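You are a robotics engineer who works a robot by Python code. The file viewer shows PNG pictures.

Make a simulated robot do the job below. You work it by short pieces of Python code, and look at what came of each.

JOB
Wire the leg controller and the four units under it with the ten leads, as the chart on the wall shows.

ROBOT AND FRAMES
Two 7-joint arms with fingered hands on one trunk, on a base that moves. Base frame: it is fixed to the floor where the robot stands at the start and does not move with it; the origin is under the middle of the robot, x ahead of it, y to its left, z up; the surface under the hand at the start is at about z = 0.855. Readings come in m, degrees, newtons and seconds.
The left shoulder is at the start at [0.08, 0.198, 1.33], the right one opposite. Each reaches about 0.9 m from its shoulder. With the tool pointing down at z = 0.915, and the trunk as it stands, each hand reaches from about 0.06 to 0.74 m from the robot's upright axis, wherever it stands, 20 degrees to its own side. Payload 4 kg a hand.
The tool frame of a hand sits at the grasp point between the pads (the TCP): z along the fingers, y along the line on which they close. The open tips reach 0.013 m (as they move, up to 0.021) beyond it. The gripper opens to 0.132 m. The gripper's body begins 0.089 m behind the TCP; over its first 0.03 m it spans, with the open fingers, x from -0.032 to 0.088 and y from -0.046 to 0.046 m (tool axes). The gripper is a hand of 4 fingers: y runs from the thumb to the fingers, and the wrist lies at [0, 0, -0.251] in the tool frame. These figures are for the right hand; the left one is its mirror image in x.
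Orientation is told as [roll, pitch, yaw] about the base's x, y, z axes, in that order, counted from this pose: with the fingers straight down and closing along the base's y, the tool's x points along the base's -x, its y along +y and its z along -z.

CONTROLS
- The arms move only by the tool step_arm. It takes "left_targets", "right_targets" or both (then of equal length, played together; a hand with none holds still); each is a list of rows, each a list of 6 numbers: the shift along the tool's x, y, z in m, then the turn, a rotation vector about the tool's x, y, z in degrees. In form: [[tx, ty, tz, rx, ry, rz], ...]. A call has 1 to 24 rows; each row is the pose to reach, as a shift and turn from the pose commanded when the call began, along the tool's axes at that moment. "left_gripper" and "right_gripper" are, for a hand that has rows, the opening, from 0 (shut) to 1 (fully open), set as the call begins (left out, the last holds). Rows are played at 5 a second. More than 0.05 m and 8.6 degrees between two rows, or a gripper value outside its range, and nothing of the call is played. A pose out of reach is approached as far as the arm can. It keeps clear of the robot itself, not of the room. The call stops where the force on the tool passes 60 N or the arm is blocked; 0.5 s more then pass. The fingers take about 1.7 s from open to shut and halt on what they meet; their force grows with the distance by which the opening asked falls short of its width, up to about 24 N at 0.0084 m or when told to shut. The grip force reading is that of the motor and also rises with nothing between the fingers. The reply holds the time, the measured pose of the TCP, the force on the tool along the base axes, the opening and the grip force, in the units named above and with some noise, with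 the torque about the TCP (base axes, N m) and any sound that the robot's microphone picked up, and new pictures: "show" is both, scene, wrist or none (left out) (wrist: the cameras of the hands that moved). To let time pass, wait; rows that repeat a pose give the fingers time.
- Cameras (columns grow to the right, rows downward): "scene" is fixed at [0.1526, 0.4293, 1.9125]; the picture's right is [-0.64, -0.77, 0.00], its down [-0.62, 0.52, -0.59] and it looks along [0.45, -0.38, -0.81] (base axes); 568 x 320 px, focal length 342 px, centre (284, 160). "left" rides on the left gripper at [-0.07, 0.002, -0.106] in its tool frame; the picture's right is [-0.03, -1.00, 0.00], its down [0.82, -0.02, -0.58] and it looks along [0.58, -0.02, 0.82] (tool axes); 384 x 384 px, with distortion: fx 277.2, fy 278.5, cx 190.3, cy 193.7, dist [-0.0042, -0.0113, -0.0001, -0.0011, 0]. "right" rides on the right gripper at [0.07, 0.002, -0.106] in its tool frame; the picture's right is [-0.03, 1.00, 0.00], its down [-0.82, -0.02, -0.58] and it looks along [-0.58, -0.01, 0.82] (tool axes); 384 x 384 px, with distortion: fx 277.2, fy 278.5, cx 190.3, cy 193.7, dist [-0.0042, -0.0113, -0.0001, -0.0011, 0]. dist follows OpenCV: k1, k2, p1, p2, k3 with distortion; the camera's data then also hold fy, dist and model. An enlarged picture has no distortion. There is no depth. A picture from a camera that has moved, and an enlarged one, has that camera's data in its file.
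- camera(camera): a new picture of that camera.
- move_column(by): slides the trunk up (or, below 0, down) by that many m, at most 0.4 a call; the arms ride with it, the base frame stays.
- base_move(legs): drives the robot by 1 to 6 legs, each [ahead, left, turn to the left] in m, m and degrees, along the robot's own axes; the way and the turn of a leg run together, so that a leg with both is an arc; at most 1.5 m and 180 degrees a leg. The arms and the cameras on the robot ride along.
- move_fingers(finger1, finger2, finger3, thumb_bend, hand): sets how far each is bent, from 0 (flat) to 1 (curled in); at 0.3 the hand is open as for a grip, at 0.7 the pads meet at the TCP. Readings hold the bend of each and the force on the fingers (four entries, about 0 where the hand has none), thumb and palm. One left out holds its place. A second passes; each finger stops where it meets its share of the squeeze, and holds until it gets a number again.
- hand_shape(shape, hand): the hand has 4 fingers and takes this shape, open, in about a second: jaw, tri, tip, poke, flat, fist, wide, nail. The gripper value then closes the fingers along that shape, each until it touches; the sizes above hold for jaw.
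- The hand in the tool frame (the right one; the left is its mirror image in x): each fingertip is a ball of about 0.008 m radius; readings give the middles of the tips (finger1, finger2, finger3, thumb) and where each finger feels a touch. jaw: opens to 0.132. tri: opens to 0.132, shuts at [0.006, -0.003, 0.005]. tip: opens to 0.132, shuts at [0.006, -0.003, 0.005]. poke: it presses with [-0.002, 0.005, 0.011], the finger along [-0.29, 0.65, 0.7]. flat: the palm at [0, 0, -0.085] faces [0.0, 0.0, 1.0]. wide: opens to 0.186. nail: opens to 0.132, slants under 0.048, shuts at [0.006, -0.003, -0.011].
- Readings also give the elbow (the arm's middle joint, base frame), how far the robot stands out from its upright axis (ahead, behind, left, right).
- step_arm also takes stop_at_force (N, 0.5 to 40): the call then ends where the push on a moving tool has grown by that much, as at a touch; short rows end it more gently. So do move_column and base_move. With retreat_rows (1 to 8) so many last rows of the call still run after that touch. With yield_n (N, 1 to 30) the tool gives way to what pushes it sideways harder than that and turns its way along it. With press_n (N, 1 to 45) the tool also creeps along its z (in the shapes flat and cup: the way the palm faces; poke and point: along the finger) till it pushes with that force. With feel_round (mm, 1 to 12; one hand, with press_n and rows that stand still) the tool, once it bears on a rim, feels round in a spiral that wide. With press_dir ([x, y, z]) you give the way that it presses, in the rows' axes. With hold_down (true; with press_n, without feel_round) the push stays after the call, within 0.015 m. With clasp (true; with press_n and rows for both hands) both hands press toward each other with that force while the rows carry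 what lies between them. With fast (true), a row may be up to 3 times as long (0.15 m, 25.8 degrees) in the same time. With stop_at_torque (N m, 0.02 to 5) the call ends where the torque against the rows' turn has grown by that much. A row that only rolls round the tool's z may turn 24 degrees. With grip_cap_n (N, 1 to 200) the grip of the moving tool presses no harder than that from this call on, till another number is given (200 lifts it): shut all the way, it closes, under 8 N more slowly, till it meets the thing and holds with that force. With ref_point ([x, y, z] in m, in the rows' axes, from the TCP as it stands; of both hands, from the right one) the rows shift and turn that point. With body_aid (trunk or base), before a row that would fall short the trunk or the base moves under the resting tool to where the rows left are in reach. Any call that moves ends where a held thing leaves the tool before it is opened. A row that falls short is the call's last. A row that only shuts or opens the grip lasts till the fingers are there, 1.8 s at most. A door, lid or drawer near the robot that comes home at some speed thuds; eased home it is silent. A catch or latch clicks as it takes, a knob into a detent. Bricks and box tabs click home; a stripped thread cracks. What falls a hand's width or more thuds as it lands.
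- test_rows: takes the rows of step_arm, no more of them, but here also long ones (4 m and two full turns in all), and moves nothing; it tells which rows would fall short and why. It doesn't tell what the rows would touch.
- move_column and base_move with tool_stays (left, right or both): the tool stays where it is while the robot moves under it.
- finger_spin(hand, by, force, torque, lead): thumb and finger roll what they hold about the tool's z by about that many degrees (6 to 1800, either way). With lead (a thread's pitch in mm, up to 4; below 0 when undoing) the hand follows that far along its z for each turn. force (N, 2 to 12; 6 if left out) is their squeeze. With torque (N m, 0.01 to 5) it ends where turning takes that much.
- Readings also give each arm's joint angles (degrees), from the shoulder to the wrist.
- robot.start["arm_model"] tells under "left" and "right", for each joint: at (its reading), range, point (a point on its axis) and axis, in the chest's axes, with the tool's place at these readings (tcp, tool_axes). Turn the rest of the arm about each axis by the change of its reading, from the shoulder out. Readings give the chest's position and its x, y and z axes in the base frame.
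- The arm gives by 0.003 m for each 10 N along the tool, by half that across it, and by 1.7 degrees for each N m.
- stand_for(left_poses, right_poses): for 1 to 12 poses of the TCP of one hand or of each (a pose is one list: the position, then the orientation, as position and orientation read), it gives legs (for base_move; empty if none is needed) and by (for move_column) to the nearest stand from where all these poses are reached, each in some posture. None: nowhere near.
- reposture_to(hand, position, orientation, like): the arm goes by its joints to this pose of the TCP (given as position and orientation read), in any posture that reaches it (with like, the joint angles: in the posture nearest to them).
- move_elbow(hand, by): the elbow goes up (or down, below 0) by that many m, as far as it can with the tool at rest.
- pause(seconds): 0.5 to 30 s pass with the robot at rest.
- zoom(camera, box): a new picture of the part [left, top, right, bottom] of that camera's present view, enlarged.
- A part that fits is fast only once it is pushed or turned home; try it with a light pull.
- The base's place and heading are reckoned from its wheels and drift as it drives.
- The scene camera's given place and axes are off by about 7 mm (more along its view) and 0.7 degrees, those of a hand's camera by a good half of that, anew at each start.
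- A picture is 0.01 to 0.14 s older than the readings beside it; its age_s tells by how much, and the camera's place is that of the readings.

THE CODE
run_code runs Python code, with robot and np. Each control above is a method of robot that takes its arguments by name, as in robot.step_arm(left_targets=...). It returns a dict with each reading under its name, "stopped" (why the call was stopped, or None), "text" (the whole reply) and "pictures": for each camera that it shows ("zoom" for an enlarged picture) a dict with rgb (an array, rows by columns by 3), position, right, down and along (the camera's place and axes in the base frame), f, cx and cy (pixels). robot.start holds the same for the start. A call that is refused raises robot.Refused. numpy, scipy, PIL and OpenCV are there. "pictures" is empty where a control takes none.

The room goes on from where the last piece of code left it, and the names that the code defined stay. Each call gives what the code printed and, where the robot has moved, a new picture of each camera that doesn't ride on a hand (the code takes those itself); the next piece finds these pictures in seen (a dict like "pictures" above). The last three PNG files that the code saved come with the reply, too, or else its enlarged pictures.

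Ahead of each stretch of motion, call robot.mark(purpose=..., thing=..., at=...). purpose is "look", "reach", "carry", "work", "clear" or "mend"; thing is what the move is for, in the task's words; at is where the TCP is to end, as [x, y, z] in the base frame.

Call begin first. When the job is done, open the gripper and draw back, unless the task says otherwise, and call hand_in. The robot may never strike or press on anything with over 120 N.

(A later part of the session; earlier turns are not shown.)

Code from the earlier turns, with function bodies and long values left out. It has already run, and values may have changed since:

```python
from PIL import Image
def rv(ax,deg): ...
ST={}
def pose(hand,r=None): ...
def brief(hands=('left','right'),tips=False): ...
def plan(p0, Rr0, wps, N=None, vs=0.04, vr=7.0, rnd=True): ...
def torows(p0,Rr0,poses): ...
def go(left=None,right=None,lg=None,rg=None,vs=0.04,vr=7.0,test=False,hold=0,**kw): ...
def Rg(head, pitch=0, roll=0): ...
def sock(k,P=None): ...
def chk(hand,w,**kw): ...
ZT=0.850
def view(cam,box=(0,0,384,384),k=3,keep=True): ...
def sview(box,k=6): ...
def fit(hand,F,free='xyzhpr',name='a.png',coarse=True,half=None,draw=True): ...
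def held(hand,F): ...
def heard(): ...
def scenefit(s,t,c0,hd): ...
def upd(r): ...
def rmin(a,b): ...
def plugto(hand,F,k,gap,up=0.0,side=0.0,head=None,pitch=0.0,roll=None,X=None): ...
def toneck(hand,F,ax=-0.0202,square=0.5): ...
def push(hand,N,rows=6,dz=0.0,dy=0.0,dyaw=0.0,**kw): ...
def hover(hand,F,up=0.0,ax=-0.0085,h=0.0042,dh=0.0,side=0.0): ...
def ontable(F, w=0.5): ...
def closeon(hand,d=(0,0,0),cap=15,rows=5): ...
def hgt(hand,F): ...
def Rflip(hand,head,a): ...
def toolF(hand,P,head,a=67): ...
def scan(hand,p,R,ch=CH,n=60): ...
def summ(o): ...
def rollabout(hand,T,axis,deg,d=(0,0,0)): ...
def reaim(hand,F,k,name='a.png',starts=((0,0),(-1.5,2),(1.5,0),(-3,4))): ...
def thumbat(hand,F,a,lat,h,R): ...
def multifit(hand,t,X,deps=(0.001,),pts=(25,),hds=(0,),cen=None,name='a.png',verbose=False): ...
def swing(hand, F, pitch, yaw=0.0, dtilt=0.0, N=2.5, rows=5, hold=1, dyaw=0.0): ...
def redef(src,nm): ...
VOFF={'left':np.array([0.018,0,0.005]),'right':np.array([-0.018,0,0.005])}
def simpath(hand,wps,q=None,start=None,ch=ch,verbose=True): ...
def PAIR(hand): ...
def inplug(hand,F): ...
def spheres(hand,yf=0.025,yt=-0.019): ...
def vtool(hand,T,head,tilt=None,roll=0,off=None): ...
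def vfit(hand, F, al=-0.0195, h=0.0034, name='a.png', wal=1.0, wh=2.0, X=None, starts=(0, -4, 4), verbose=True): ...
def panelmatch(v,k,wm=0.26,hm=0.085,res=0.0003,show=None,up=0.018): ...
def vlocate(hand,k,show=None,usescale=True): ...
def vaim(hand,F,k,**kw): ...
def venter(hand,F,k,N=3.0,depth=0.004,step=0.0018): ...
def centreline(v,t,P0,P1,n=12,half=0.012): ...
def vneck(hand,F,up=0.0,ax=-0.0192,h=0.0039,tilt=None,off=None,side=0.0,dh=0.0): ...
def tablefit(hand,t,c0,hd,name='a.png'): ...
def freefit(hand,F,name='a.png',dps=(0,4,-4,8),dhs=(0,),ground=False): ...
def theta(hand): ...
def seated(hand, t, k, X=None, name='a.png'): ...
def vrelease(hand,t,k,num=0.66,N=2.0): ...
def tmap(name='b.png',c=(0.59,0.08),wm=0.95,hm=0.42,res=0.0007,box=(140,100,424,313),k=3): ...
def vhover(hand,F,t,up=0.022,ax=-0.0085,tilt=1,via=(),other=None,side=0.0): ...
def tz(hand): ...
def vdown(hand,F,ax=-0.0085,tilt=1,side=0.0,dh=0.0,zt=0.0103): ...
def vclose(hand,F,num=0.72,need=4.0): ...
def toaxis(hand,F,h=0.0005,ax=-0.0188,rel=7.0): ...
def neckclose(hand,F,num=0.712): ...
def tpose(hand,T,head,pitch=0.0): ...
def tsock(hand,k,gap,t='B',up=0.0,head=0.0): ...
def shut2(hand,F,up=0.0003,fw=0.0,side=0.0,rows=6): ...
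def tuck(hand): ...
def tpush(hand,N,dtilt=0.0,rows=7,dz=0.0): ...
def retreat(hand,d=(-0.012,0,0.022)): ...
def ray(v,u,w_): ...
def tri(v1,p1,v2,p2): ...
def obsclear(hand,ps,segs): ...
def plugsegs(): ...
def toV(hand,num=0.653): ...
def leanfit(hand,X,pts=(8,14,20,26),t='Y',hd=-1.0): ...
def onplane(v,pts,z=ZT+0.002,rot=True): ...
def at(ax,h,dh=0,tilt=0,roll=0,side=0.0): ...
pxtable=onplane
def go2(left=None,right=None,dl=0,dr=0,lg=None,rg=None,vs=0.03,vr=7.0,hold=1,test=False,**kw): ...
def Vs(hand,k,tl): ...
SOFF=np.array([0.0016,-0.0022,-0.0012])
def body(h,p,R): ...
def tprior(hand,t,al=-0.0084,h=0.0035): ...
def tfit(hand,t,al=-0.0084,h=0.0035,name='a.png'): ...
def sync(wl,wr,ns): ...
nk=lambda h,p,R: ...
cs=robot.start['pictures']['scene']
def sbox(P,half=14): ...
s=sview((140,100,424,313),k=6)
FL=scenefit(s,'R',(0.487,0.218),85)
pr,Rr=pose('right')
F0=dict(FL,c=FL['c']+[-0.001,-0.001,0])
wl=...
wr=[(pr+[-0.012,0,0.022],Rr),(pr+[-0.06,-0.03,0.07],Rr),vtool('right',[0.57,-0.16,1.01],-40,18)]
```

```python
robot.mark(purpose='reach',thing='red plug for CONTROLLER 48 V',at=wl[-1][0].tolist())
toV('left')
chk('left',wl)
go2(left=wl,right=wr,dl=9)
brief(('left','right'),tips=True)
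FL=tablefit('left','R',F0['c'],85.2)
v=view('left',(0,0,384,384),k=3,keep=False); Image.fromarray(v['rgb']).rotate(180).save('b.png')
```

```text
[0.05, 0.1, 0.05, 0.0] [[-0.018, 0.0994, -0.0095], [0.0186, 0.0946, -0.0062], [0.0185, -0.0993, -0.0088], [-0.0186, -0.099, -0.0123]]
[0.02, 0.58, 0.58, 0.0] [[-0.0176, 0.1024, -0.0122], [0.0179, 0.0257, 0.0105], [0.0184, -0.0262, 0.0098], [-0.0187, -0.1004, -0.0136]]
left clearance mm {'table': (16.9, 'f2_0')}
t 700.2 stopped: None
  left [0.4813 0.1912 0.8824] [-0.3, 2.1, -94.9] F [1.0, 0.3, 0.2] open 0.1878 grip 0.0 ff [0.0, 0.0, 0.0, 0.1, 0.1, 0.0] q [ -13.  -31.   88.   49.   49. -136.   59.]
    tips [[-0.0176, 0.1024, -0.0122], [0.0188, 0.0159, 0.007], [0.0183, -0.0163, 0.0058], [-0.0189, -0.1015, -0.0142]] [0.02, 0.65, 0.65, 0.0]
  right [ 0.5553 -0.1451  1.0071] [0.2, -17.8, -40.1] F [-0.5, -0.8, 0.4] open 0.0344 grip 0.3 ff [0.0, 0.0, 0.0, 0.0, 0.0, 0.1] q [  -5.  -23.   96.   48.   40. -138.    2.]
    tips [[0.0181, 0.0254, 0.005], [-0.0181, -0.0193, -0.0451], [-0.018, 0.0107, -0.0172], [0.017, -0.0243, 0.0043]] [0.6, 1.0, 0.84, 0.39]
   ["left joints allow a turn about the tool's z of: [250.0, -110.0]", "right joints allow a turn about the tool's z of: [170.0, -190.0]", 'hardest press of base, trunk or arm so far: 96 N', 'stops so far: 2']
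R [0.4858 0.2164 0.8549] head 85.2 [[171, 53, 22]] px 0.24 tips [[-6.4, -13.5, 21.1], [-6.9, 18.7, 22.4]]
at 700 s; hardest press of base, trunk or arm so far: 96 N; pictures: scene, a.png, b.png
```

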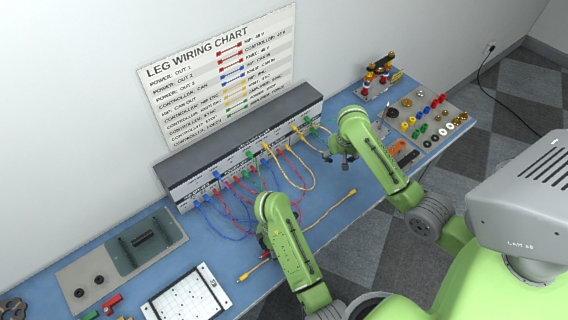

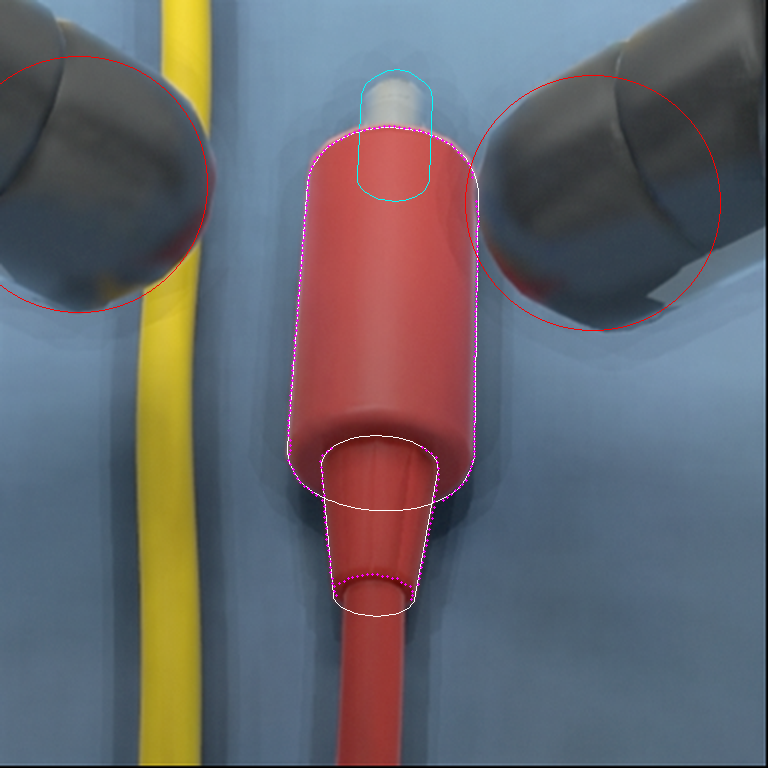

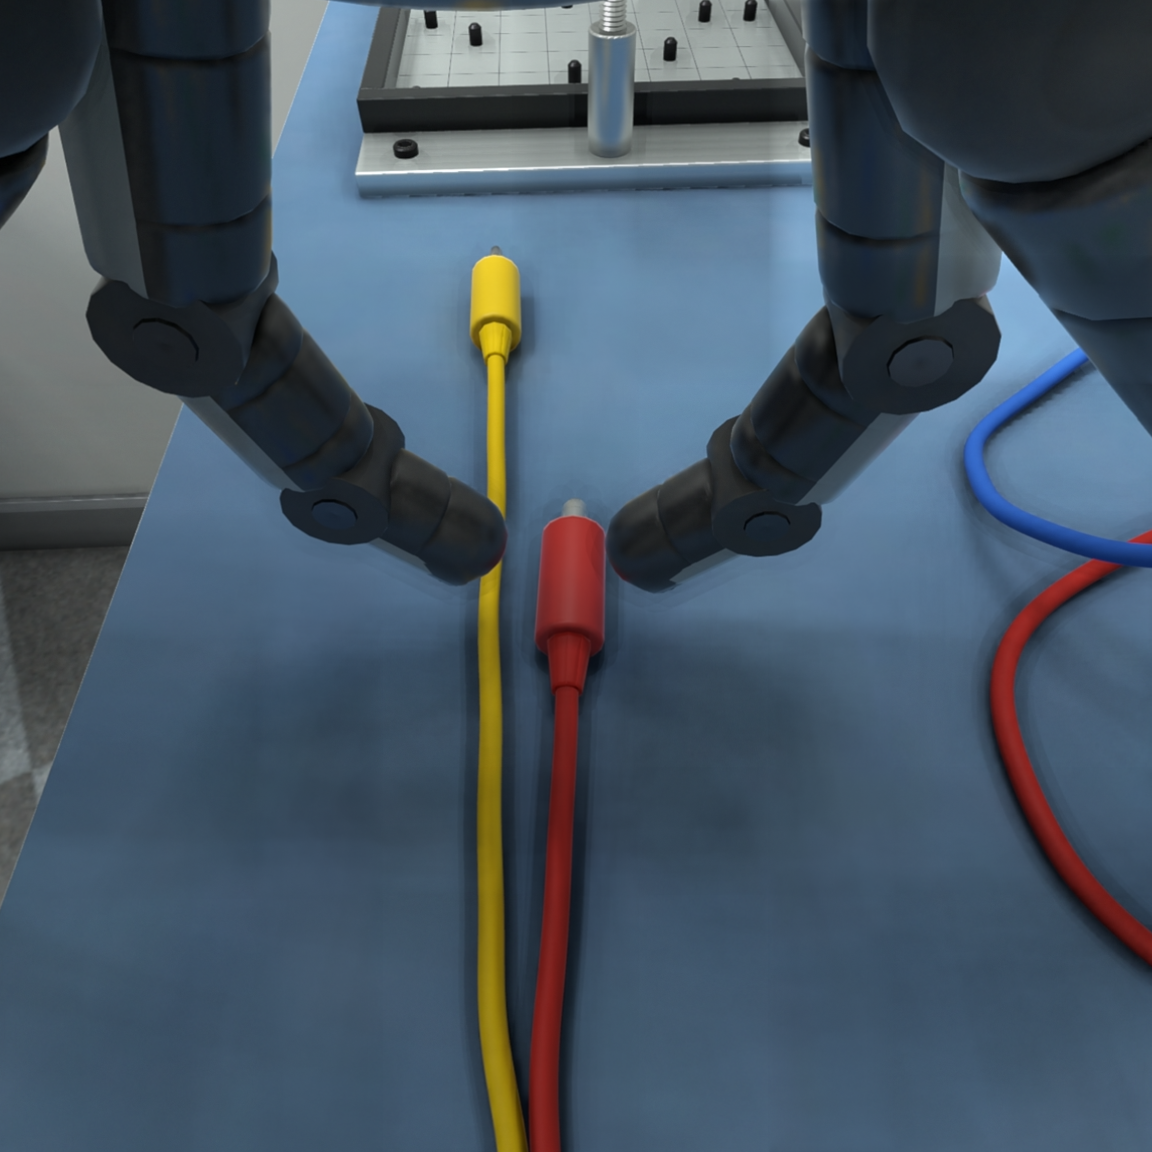

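```python
print(pxtable(v,[(489,620),(490,700)]).round(4), pxtable(v,[(1003,690),(1010,750),(1030,805),(1060,860),(1100,915),(1030,615),(1070,585)]).round(4))
FL=vdown('left',FL,ax=-0.007,tilt=2,zt=0.010,side=-0.008,path=[(0,0.009),(-0.001,0.004),(-0.0072,0.003),(-0.0085,0.0)])
```

```text
[[0.4697 0.2117 0.852 ]
 [0.4701 0.1943 0.852 ]] [[0.5623 0.1913 0.852 ]
 [0.5592 0.1797 0.852 ]
 [0.5589 0.1699 0.852 ]
 [0.5602 0.1609 0.852 ]
 [0.5629 0.1524 0.852 ]
 [0.5734 0.207  0.852 ]
 [0.584  0.2136 0.852 ]]
  tips over table [12.8 14.8] F [-1.1, -0.3, 1.9] touch [None, None, [0.0186, -0.0125, 0.0093], None]
  tips over table [11.1 13.1] F [-0.5, 0.7, 0.6] touch [None, None, [0.018, -0.0115, 0.0093], None]
  tips over table [10.7 12.7] F [0.2, 0.5, 0.8] touch None
R [0.4925 0.2168 0.8565] head 81.0 [[161, 56, 18]] px 0.23 tips [[-5.2, -18.6, 4.3], [-8.6, 13.3, 6.2]]
at 704 s; hardest press of base, trunk or arm so far: 96 N; pictures: scene, a.png
```

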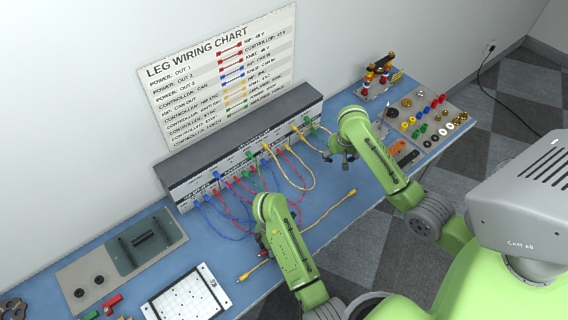

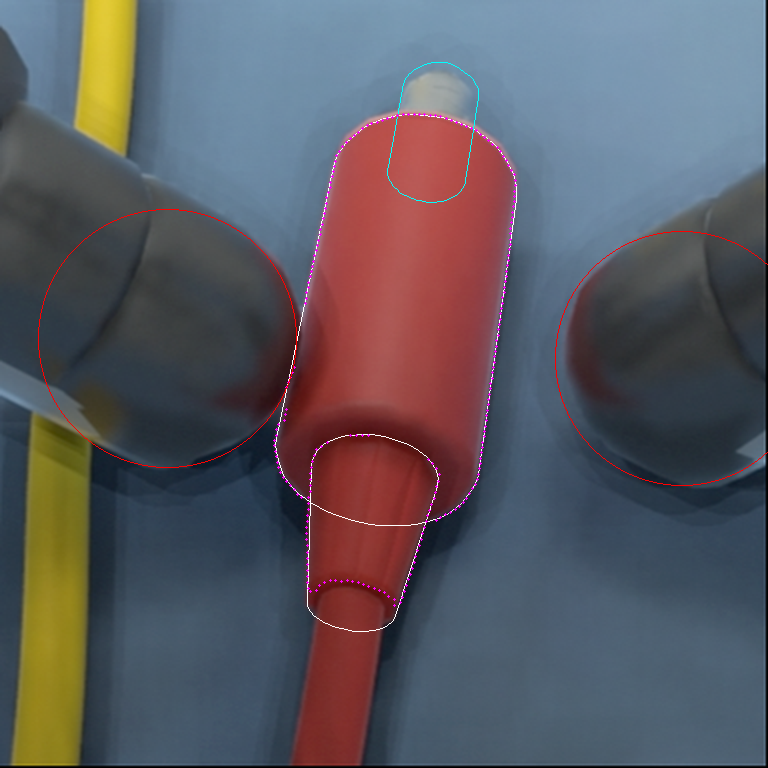

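```python
Fh=dict(FL,c=np.r_[FL['c'][:2],ZT],ang=np.array([FL['ang'][0],0,0]))
w=[vneck('left',Fh,ax=-0.007,h=0.0102,tilt=2,side=-0.002)]
upd(robot.step_arm(left_targets=torows(*pose('left'),w*2))); print(tz('left'),ST['left_contact_force'],ST.get('left_touch'))
FL=vclose('left',FL,num=0.716)
```

```text
[ 8.1 10. ] [0.2, -0.4, 0.1] None
contact angles (down, ahead) [(12, 6), (18, -8)] dist 23.3 ff [5.6, 6.9] [[0.0174, 0.0122, 0.006], [0.0185, -0.011, 0.0075]] F [-0.7, -0.4, 2.0]
R c [0.4959 0.2166 0.8556] hpr [79.8 -0.4  0. ] {} {} med px 0.28 [[123, 54, 19]]
  pinch in plug mm [-43.1  -0.6   2.9] plug-in-hand hpr [-2.  47.2  1.7] tips [[-7.4, -11.9, 3.7], [-6.7, 11.3, 2.1]]
h 2.87 along -7.1 dist 23.3
at 706 s; hardest press of base, trunk or arm so far: 96 N; pictures: scene, a.png
```

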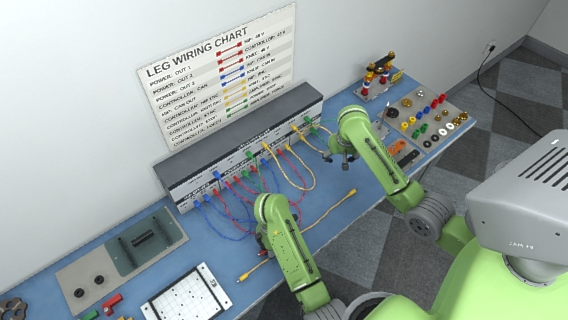

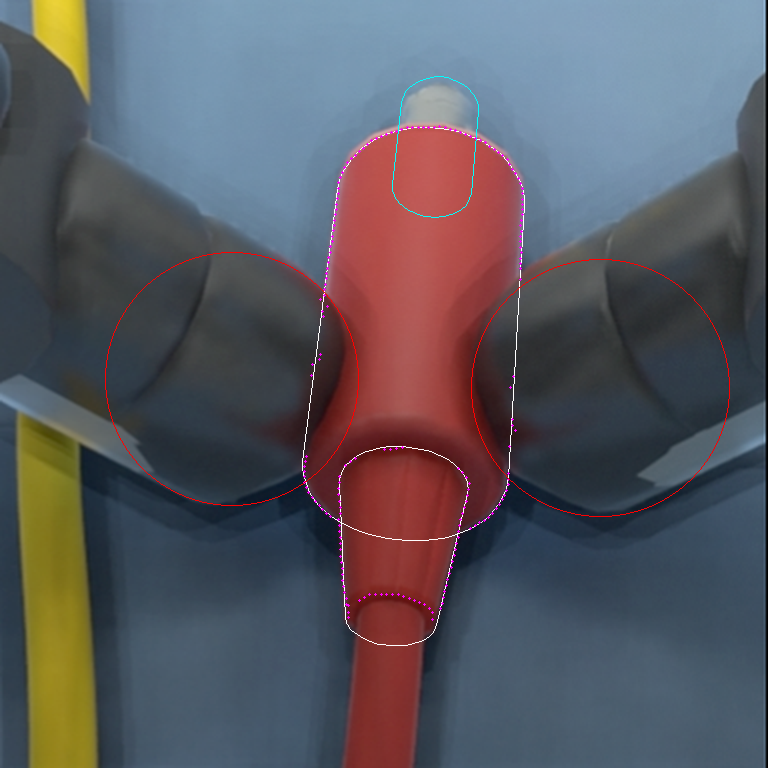

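```python
from scipy.optimize import minimize
def elastica(p0,h0,p1,L,init,clamp=True,n=40,rigid=0.024):
    # planar cable from p0 (heading h0) to a pin at p1; the last 'rigid' m are the plug
    ds=L/n
    def pts(th):
        d=np.c_[np.cos(th),np.sin(th)]*ds; P=np.vstack([p0,p0+np.cumsum(d,0)]); return np.vstack([P,P[-1]+d[-1]/ds*rigid])
    f=lambda th:(np.diff(np.r_[np.radians(h0) if clamp else th[0],th])**2).sum()
    r=minimize(f,np.radians(np.interp(np.linspace(0,1,n),np.linspace(0,1,len(init)),init)),constraints=dict(type='eq',fun=lambda th:(pts(th)[-1]-p1)*10),method='SLSQP',options=dict(maxiter=400))
    P=pts(r.x); return np.degrees(r.x[-1]),P
for L in (0.41,0.43):
  for p1 in [(0.486,0.219),(0.56,0.16),(0.559,0.175),(0.562,0.19),(0.565,0.148),(0.575,0.135)]:
    h,P=elastica(np.array([0.738,0.127]),180,np.array(p1),L,[180,215,200,120,85,70]); i=P[:,1].argmin()
    print(L,p1,'end heading %.0f'%h,'bulge',P[i].round(3),'xmin',P[:,0].min().round(3))
v=view('left',(0,0,384,384),k=3,keep=False); Image.fromarray(v['rgb']).rotate(180).save('b.png')
tmap('a.png',k=6,res=0.0004,wm=0.5,hm=0.36,c=(0.6,0.12))
```

```text
0.41 (0.486, 0.219) end heading 69 bulge [0.552 0.047] xmin 0.463
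0.41 (0.56, 0.16) end heading 42 bulge [0.556 0.006] xmin 0.498
0.41 (0.559, 0.175) end heading 41 bulge [0.559 0.018] xmin 0.494
0.41 (0.562, 0.19) end heading 39 bulge [0.562 0.03 ] xmin 0.493
0.41 (0.565, 0.148) end heading 41 bulge [ 0.563 -0.002] xmin 0.503
0.41 (0.575, 0.135) end heading 39 bulge [ 0.57  -0.011] xmin 0.509
0.43 (0.486, 0.219) end heading 65 bulge [0.545 0.039] xmin 0.456
0.43 (0.56, 0.16) end heading 38 bulge [0.547 0.002] xmin 0.49
0.43 (0.559, 0.175) end heading 37 bulge [0.55  0.013] xmin 0.486
0.43 (0.562, 0.19) end heading 35 bulge [0.553 0.026] xmin 0.484
0.43 (0.565, 0.148) end heading 37 bulge [ 0.553 -0.007] xmin 0.494
0.43 (0.575, 0.135) end heading 35 bulge [ 0.56  -0.015] xmin 0.501
at 706 s; hardest press of base, trunk or arm so far: 96 N; pictures: b.png, a.png
```

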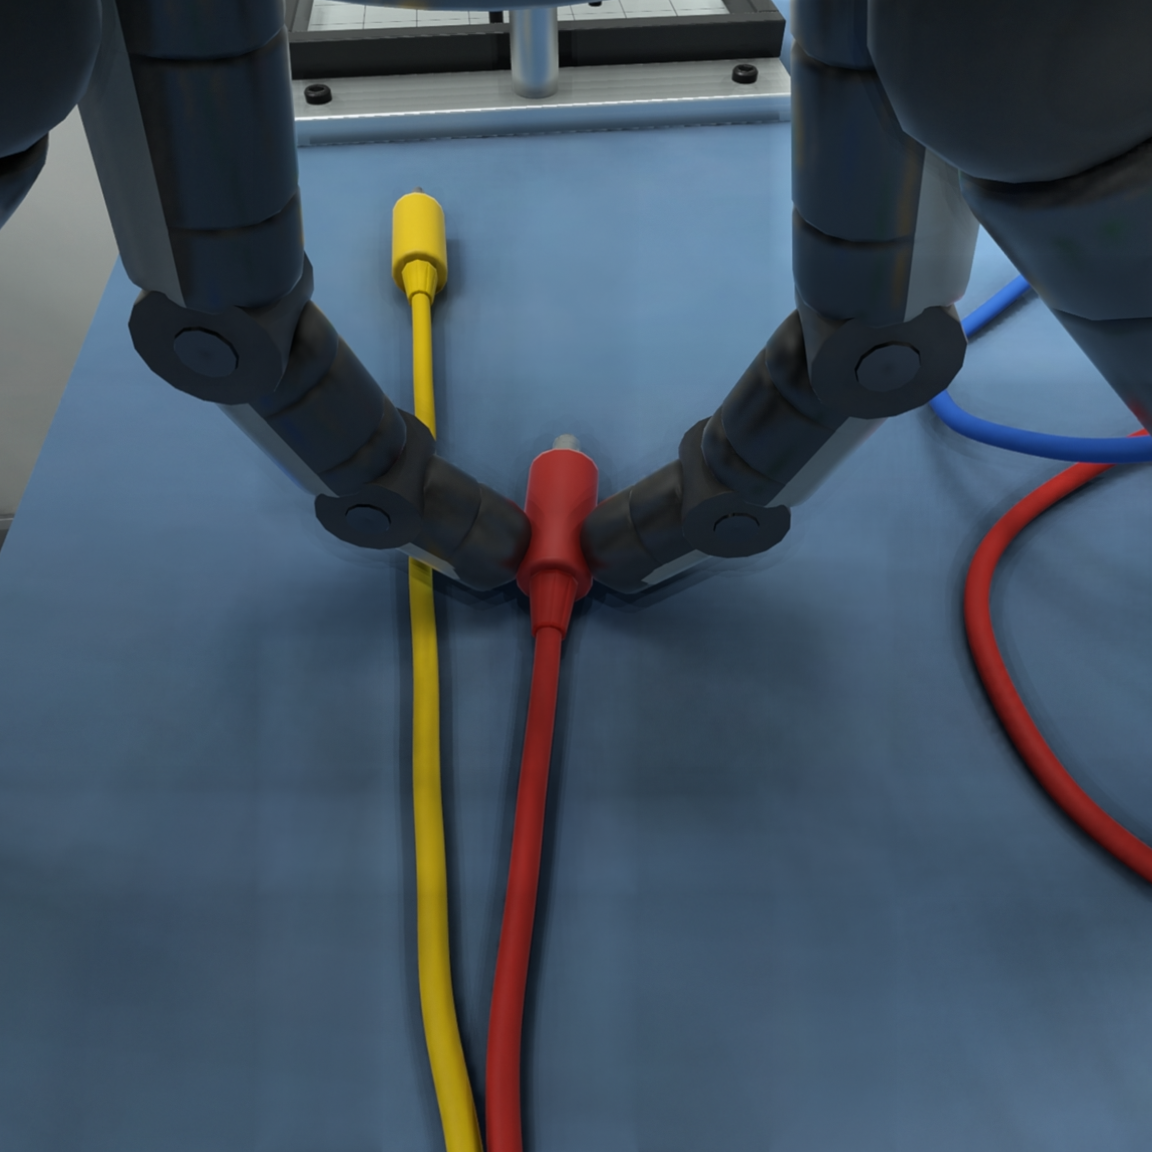

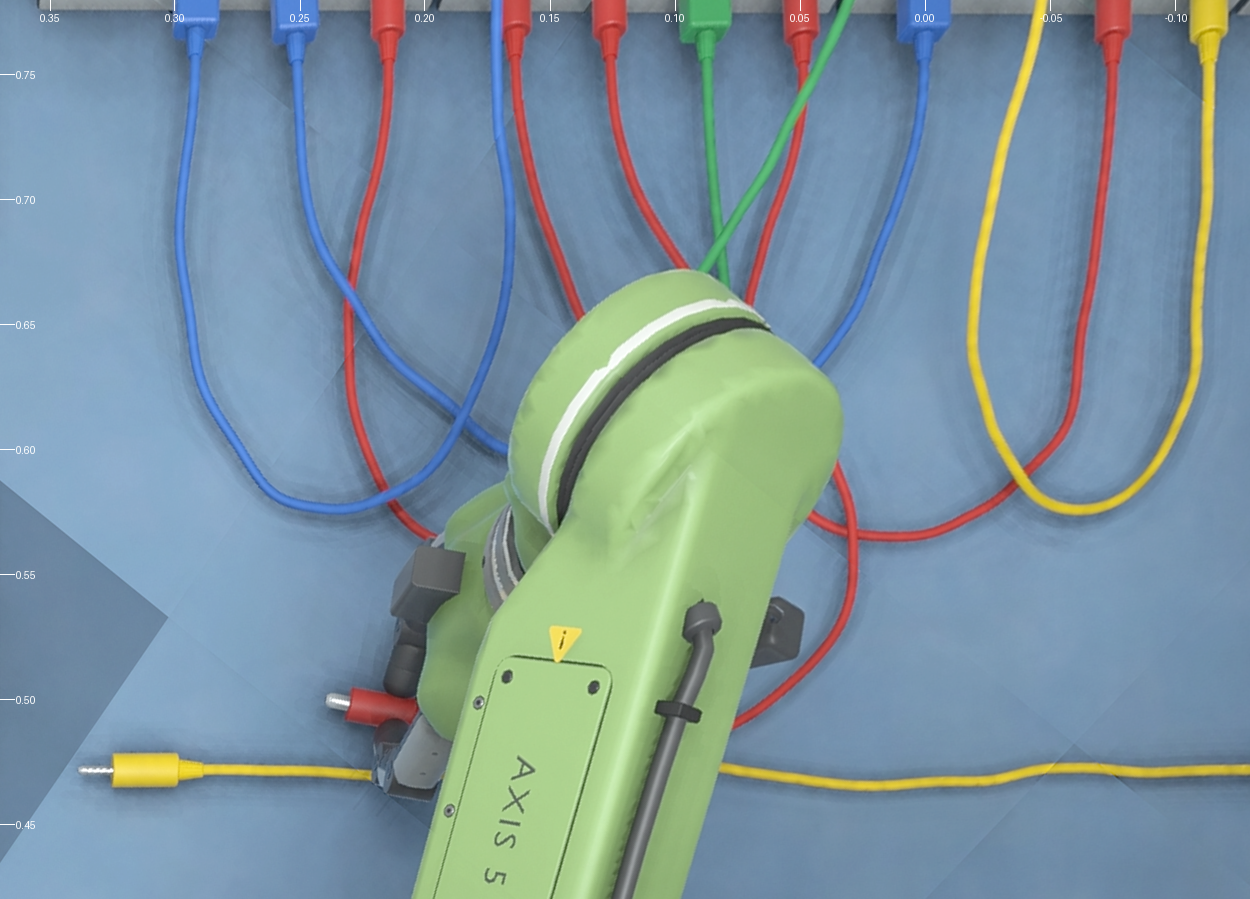

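```python
def plugat(hand,F,c,head,pitch=0.0):
    F=held(hand,F); p,R=pose(hand); Q=rv([0,0,1],head-F['ang'][0])
    if pitch is not None: Q=rmin(Q@F['G'][:,0],Rg(head,pitch)[:,0])@Q
    return np.array(c,float)+Q@(p-F['c']),Q@R
c0=held('left',FL)['c']
w=[plugat('left',FL,c0+[0.002,-0.001,0.010],78,None),plugat('left',FL,[0.515,0.195,0.873],52,None),plugat('left',FL,[0.540,0.158,0.872],22,None)]
chk('left',w); go(left=w,test=True)
robot.mark(purpose='carry',thing='red plug onto a cable, to take it by the neck',at=w[-1][0].tolist())
go(left=w,vs=0.012,vr=6,hold=1); brief(('left',),tips=True)
FL=fit('left',held('left',FL),free='xyzhp',coarse=True); print(hgt('left',FL))
v=view('left',(0,0,384,384),k=3,keep=False); Image.fromarray(v['rgb']).rotate(180).save('b.png')
```

```text
left clearance mm {'table': (4.5, 'f3_0')}
9 rows: every row is in reach
left fingertips at the last pose, as now bent (base frame): [[0.539, 0.047, 0.893], [0.537, 0.144, 0.876], [0.528, 0.166, 0.875], [0.458, 0.233, 0.894]]
t 708.6 stopped: None
  left [0.5159 0.1484 0.8815] [0.5, 2.1, -156.6] F [0.0, -0.3, -0.6] open 0.1876 grip 4.8 ff [0.0, 5.1, 5.3, 0.0, 0.0, 0.0] q [ -17.  -16.   73.   54.   52. -138.    3.]
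    tips [[-0.0176, 0.1024, -0.0122], [0.0174, 0.0122, 0.006], [0.0185, -0.0118, 0.0072], [-0.0189, -0.1015, -0.0142]] [0.02, 0.67, 0.67, 0.0]
   ["left joints allow a turn about the tool's z of: [190.0, -180.0]", 'hardest press of base, trunk or arm so far: 96 N', 'stops so far: 2']
R c [0.5408 0.1586 0.8703] hpr [22.4  1.  -0.3] {} {} med px 0.28 [[112, 45, 22]]
  pinch in plug mm [-44.6  -0.4   6.3] plug-in-hand hpr [-1.5 48.9  1.3] tips [[-9.0, -11.9, 6.0], [-8.3, 12.1, 4.8]]
h 5.40 along -8.7 dist 24.1
at 709 s; hardest press of base, trunk or arm so far: 96 N; pictures: scene, a.png, b.png
```

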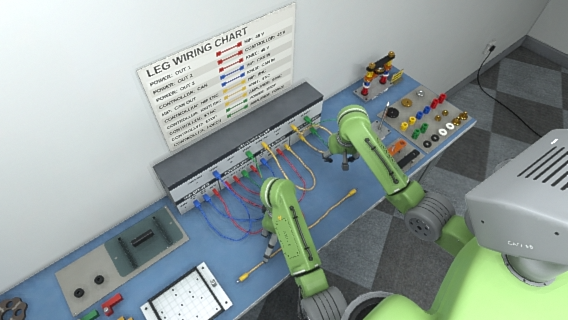

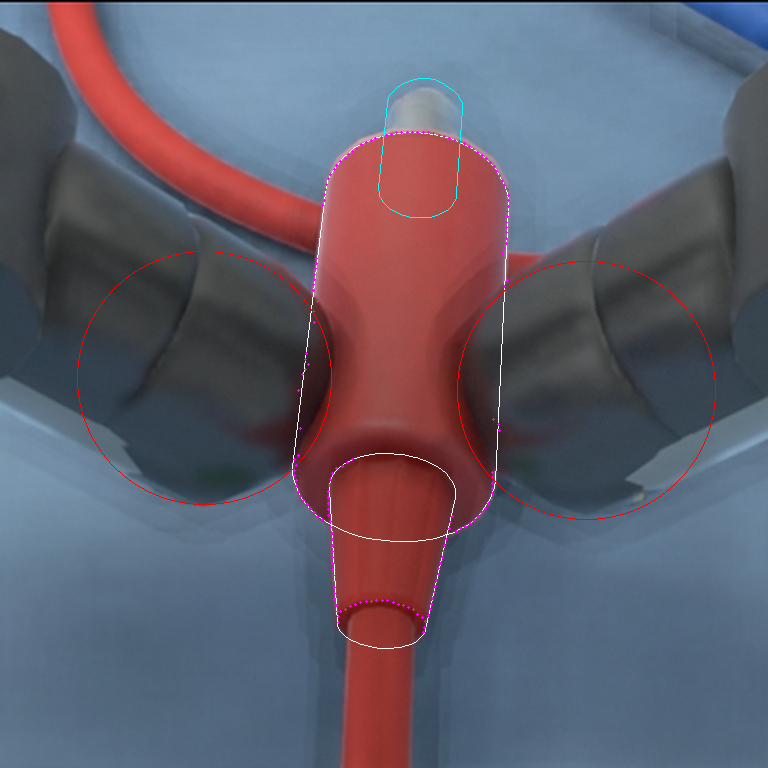

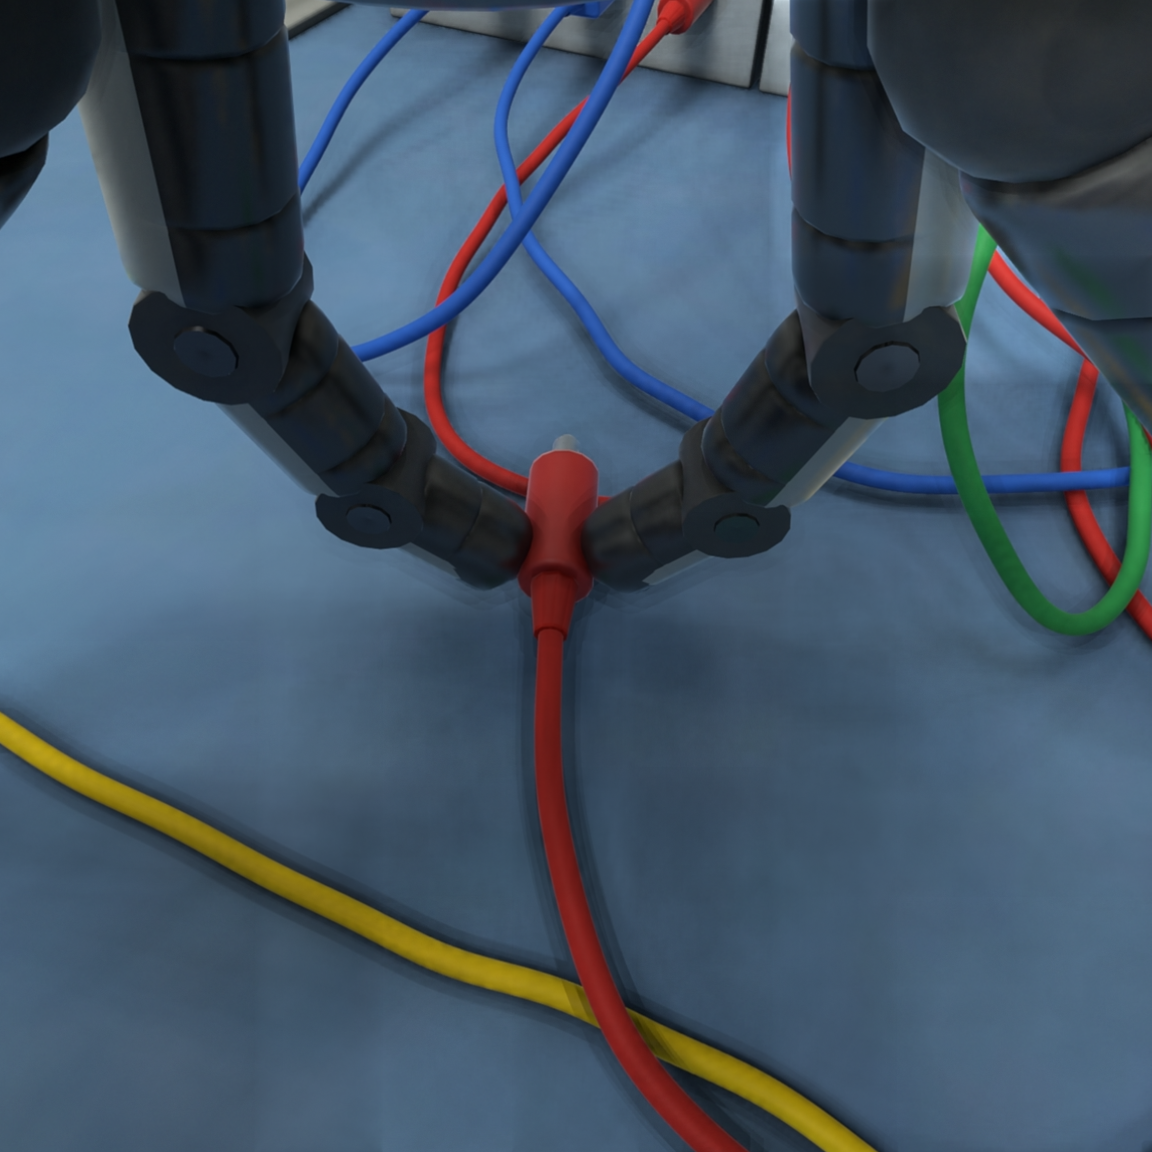

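```python
print(pxtable(v,[(432,370),(437,420),(465,455),(500,477),(605,500)]).round(4))
XC=np.array([0.5597,0.163]); hd=29; cc=np.r_[XC+0.0045*np.array([np.cos(np.radians(hd)),np.sin(np.radians(hd))]),0.8605]
w=[plugat('left',FL,cc+[-0.006,-0.001,0.008],27,None),plugat('left',FL,cc+[0,0,0.003],hd,None),plugat('left',FL,cc,hd,None)]
go(left=w,vs=0.008,vr=6,hold=1); brief(('left',),tips=True)
FL=fit('left',held('left',FL),free='xyzhp',coarse=True); print(hgt('left',FL))
v=view('left',(0,0,384,384),k=3,keep=False); Image.fromarray(v['rgb']).rotate(180).save('b.png')
```

```text
[[0.5864 0.2157 0.852 ]
 [0.5716 0.2054 0.852 ]
 [0.5645 0.1938 0.852 ]
 [0.5619 0.1836 0.852 ]
 [0.5657 0.1602 0.852 ]]
t 709.8 stopped: None
  left [0.5409 0.152  0.8714] [0.2, 2.0, -150.3] F [-0.4, 0.4, -0.1] open 0.1876 grip 5.1 ff [0.1, 5.1, 5.3, 0.0, 0.1, 0.0] q [ -16.  -10.   69.   49.   49. -135.    5.]
    tips [[-0.0176, 0.1024, -0.0122], [0.0174, 0.0122, 0.006], [0.0185, -0.0118, 0.0072], [-0.0189, -0.1015, -0.0142]] [0.02, 0.67, 0.67, 0.0]
   ["left joints allow a turn about the tool's z of: [200.0, -170.0]", 'hardest press of base, trunk or arm so far: 96 N', 'stops so far: 2']
R c [0.5632 0.164  0.8618] hpr [28.5 -0.6 -0. ] {} {} med px 0.23 [[117, 46, 21]]
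  pinch in plug mm [-43.2  -0.3   3.5] plug-in-hand hpr [-1.7 47.4  1.5] tips [[-7.5, -11.8, 4.1], [-6.9, 12.2, 2.9]]
h 3.54 along -7.2 dist 24.1
at 710 s; hardest press of base, trunk or arm so far: 96 N; pictures: scene, a.png, b.png
```

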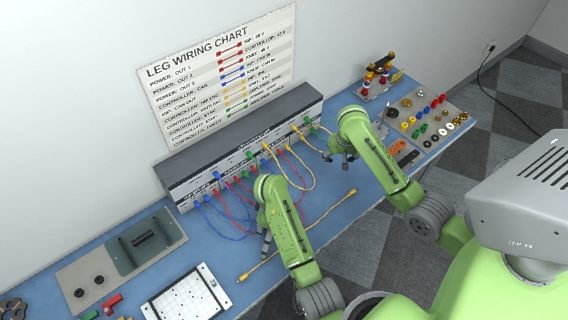

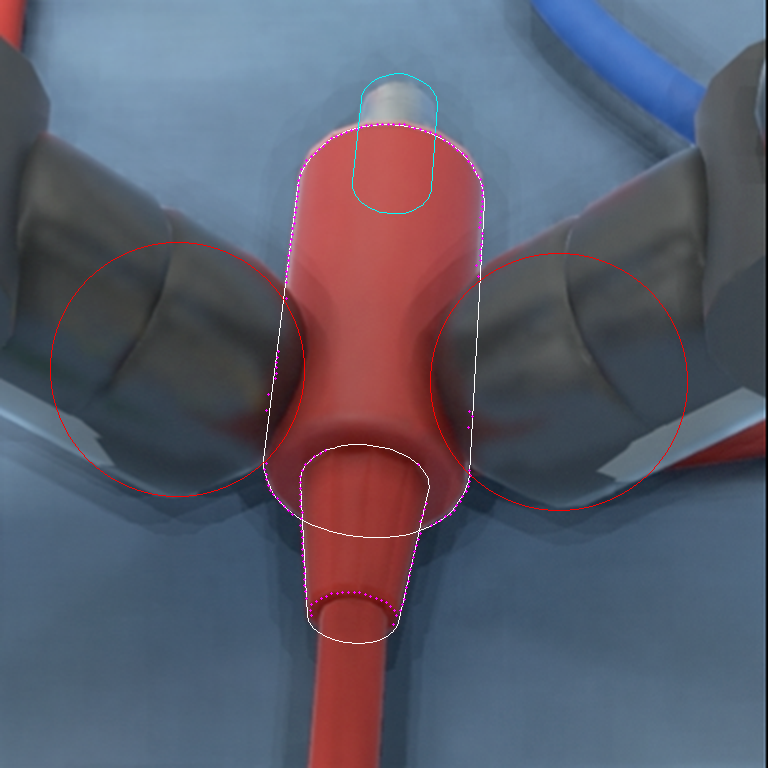

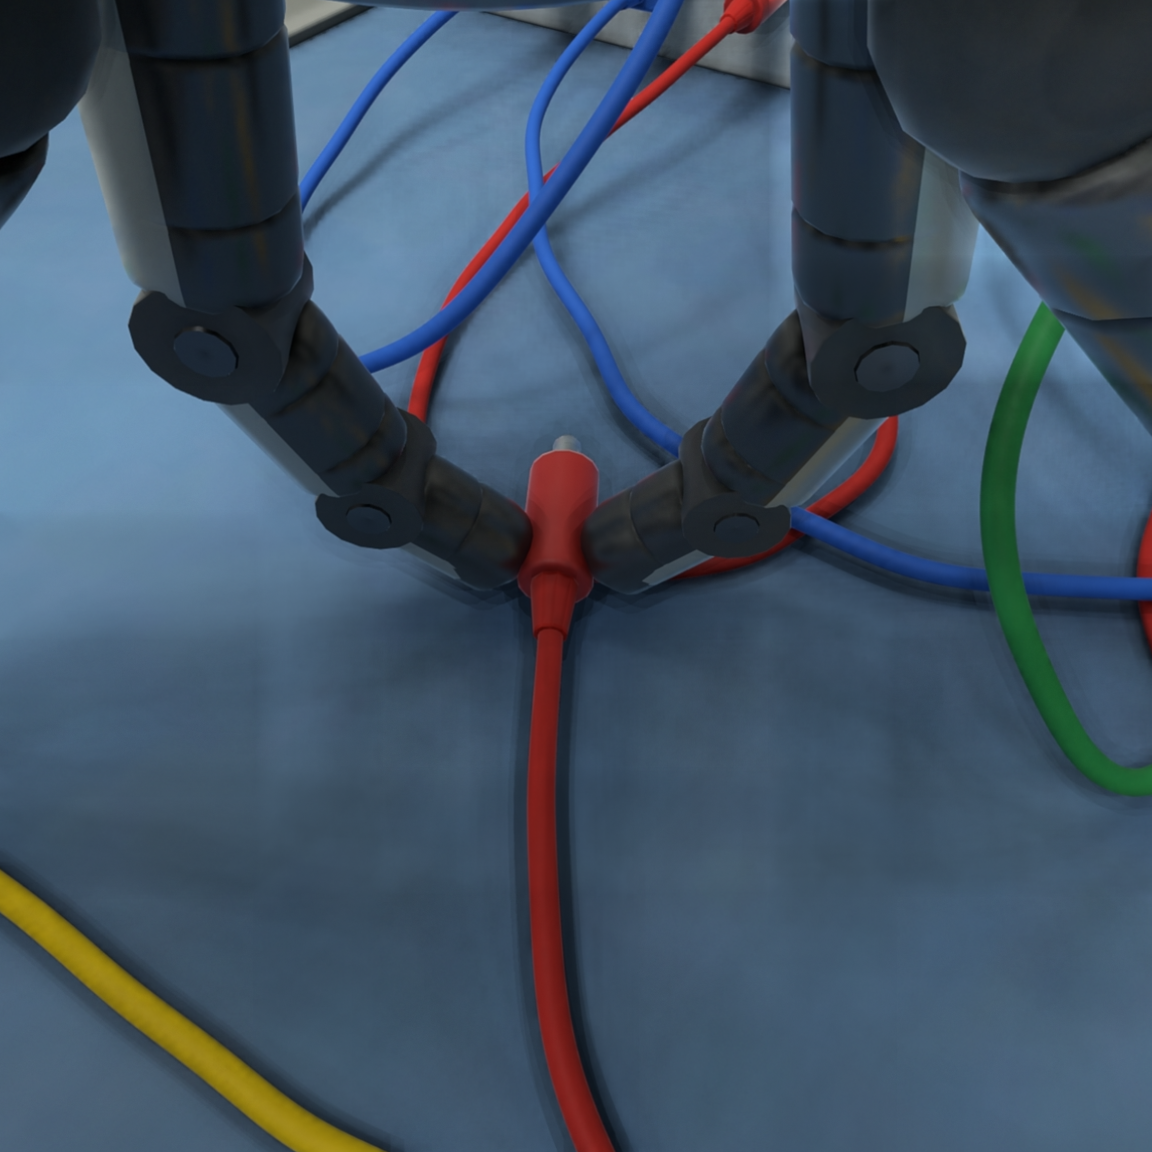

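```python
P=pxtable(v,[(418,405),(428,360),(700,570),(740,561),(780,542),(850,495)],z=0.8513)
print(((P-FL['c'])@Rg(FL['ang'][0])*1000).round(1)); print(P.round(4)); print(tz('left'))
```

```text
[[ 42.   33.9 -10.5]
 [ 57.3  34.3 -10.5]
 [  0.  -25.8 -10.5]
 [  2.6 -33.3 -10.5]
 [  7.6 -41.2 -10.5]
 [ 20.6 -56.3 -10.5]]
[[0.5839 0.2139 0.8513]
 [0.5972 0.2215 0.8513]
 [0.5755 0.1414 0.8513]
 [0.5813 0.136  0.8513]
 [0.5895 0.1315 0.8513]
 [0.6081 0.1244 0.8513]]
[16.1 14.8]
at 710 s; hardest press of base, trunk or arm so far: 96 N; pictures: none, as the robot has not moved
```

```python
c0=held('left',FL)['c']; a_=Rg(29)[:,0]
w=[plugat('left',FL,c0+a_*0.005,29,None),plugat('left',FL,c0+a_*0.0055+[0,0,-0.002],29,None)]
upd(robot.step_arm(left_targets=torows(*pose('left'),w+[w[-1]]))); print(tz('left'),ST['left_contact_force'],ST['left_finger forces'])
FL=held('left',FL)
robot.mark(purpose='reach',thing='red plug, by its neck',at=list(ST['left_position']))
upd(robot.move_fingers(finger2=0.662,finger3=0.662,hand='left')); print(ST['left_fingertips'][1:3],ST.get('left_touch'))
FL=freefit('left',FL,dps=(0,-6,6,-12),dhs=(0,8))
v=view('left',(0,0,384,384),k=3,keep=False); Image.fromarray(v['rgb']).rotate(180).save('b.png')
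```

```text
[15.  13.5] [-0.5, -0.6, -0.4] [0.0, 5.1, 5.3, 0.0, 0.0, 0.2]
[[0.0186, 0.0146, 0.0052], [0.0183, -0.0152, 0.0059]] None
R [0.5676 0.1668 0.8605] hp [29.6  0.1] [[152, 46, 20]] px 0.21 tips [[-6.6, -14.5, 5.3], [-7.1, 15.3, 4.2]] front edge 4.0 neck 10.5 mm over table
at 711 s; hardest press of base, trunk or arm so far: 96 N; pictures: scene, a.png, b.png
```

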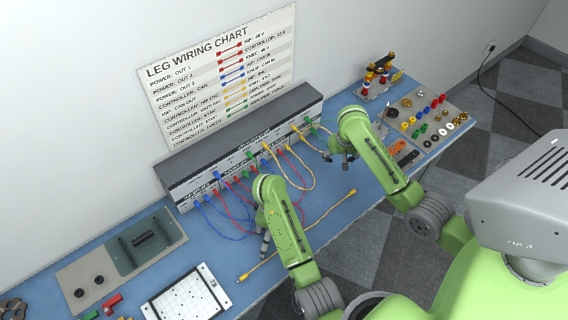

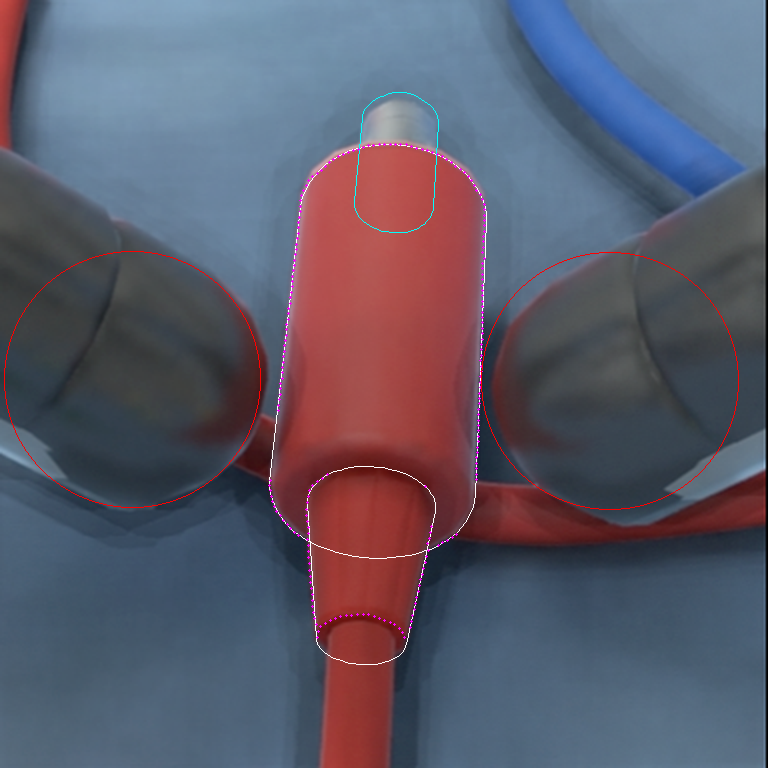

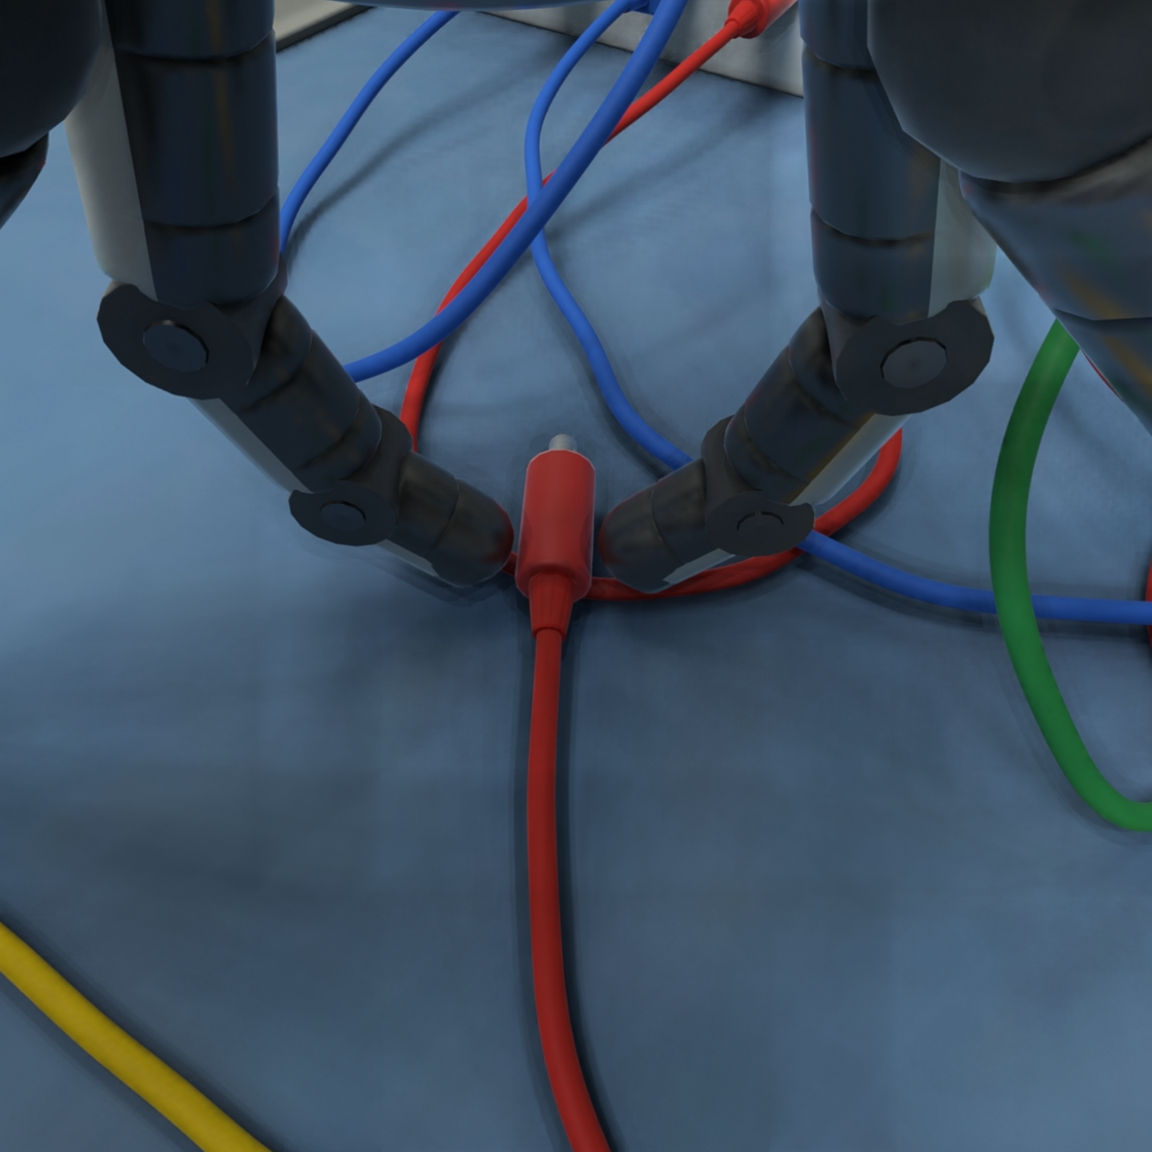

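```python
off=np.array(ST['left_fingertips'])[[1,2]].mean(0)
for tl in (7,12,18):
    w=[vtool('left',[0.55,0.157,0.90],25,tl,off=off),vtool('left',[0.60,0.15,0.97],10,tl,off=off),vtool('left',sock('c_48')+SOFF+[-0.07,0,0.002],0,tl,off=off),vtool('left',sock('c_48')+SOFF+[-0.030,0,0.001],0,tl,off=off)]
    print(tl); go(left=w,test=True); chk('left',w); print({k:v for k,v in obsclear('left',[w[-1]],plugsegs()).items() if v[0]<25})
```

```text
7
7 rows: every row is in reach
left fingertips at the last pose, as now bent (base frame): [[0.709, 0.031, 0.982], [0.746, 0.118, 0.969], [0.746, 0.148, 0.969], [0.707, 0.234, 0.985]]
left clearance mm {'panel': (19.9, 'f2_0'), 'table': (11.5, 'f3_0')}
{'c_stop': (19.7, 'f2_1'), 'c_stop_n': (22.5, 'f2_1'), 'c_can': (20.1, 'f3_1'), 'c_can_n': (22.7, 'f3_1')}
12
8 rows: every row is in reach
left fingertips at the last pose, as now bent (base frame): [[0.708, 0.031, 0.979], [0.746, 0.118, 0.969], [0.746, 0.148, 0.969], [0.706, 0.234, 0.981]]
left clearance mm {'panel': (20.8, 'f3_0'), 'table': (11.7, 'f3_0')}
{'c_stop': (20.2, 'f2_1'), 'c_stop_n': (22.3, 'f2_1'), 'c_can': (20.6, 'f3_1'), 'c_can_n': (22.5, 'f3_1')}
18
9 rows: every row is in reach
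left fingertips at the last pose, as now bent (base frame): [[0.707, 0.031, 0.974], [0.746, 0.118, 0.969], [0.746, 0.148, 0.969], [0.705, 0.234, 0.977]]
left clearance mm {'panel': (20.8, 'f3_0'), 'table': (10.8, 'f3_0')}
{'c_stop': (20.8, 'f2_1'), 'c_stop_n': (21.9, 'f2_1'), 'c_can': (21.1, 'f3_1'), 'c_can_n': (22.1, 'f3_1')}
at 711 s; hardest press of base, trunk or arm so far: 96 N; pictures: scene
```

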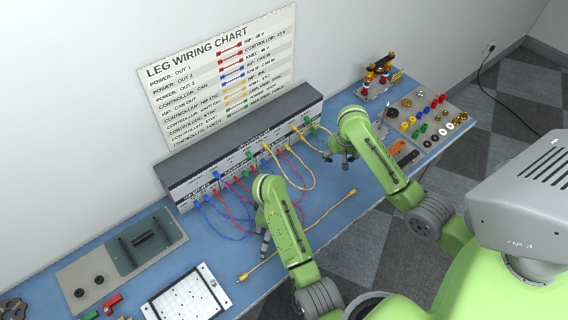

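```python
w=[vneck('left',FL,ax=-0.0135,h=0.005,tilt=5),vneck('left',FL,ax=-0.0185,h=0.0025,tilt=8),vneck('left',FL,ax=-0.0192,h=0.0006,tilt=8)]
upd(robot.step_arm(left_targets=torows(*pose('left'),w+[w[-1]]))); print(tz('left'),ST['left_contact_force'],ST.get('left_touch'))
FL=freefit('left',FL,dps=(0,-4,4))
```

```text
[10.9 10.4] [-0.5, 0.3, 0.0] None
R [0.5667 0.1651 0.8599] hp [29.7  0.5] [[152, 65, 21]] px 0.24 tips [[-20.4, -14.5, 1.2], [-19.8, 15.6, 0.7]] front edge 3.5 neck 9.7 mm over table
at 713 s; hardest press of base, trunk or arm so far: 96 N; pictures: scene, a.png
```

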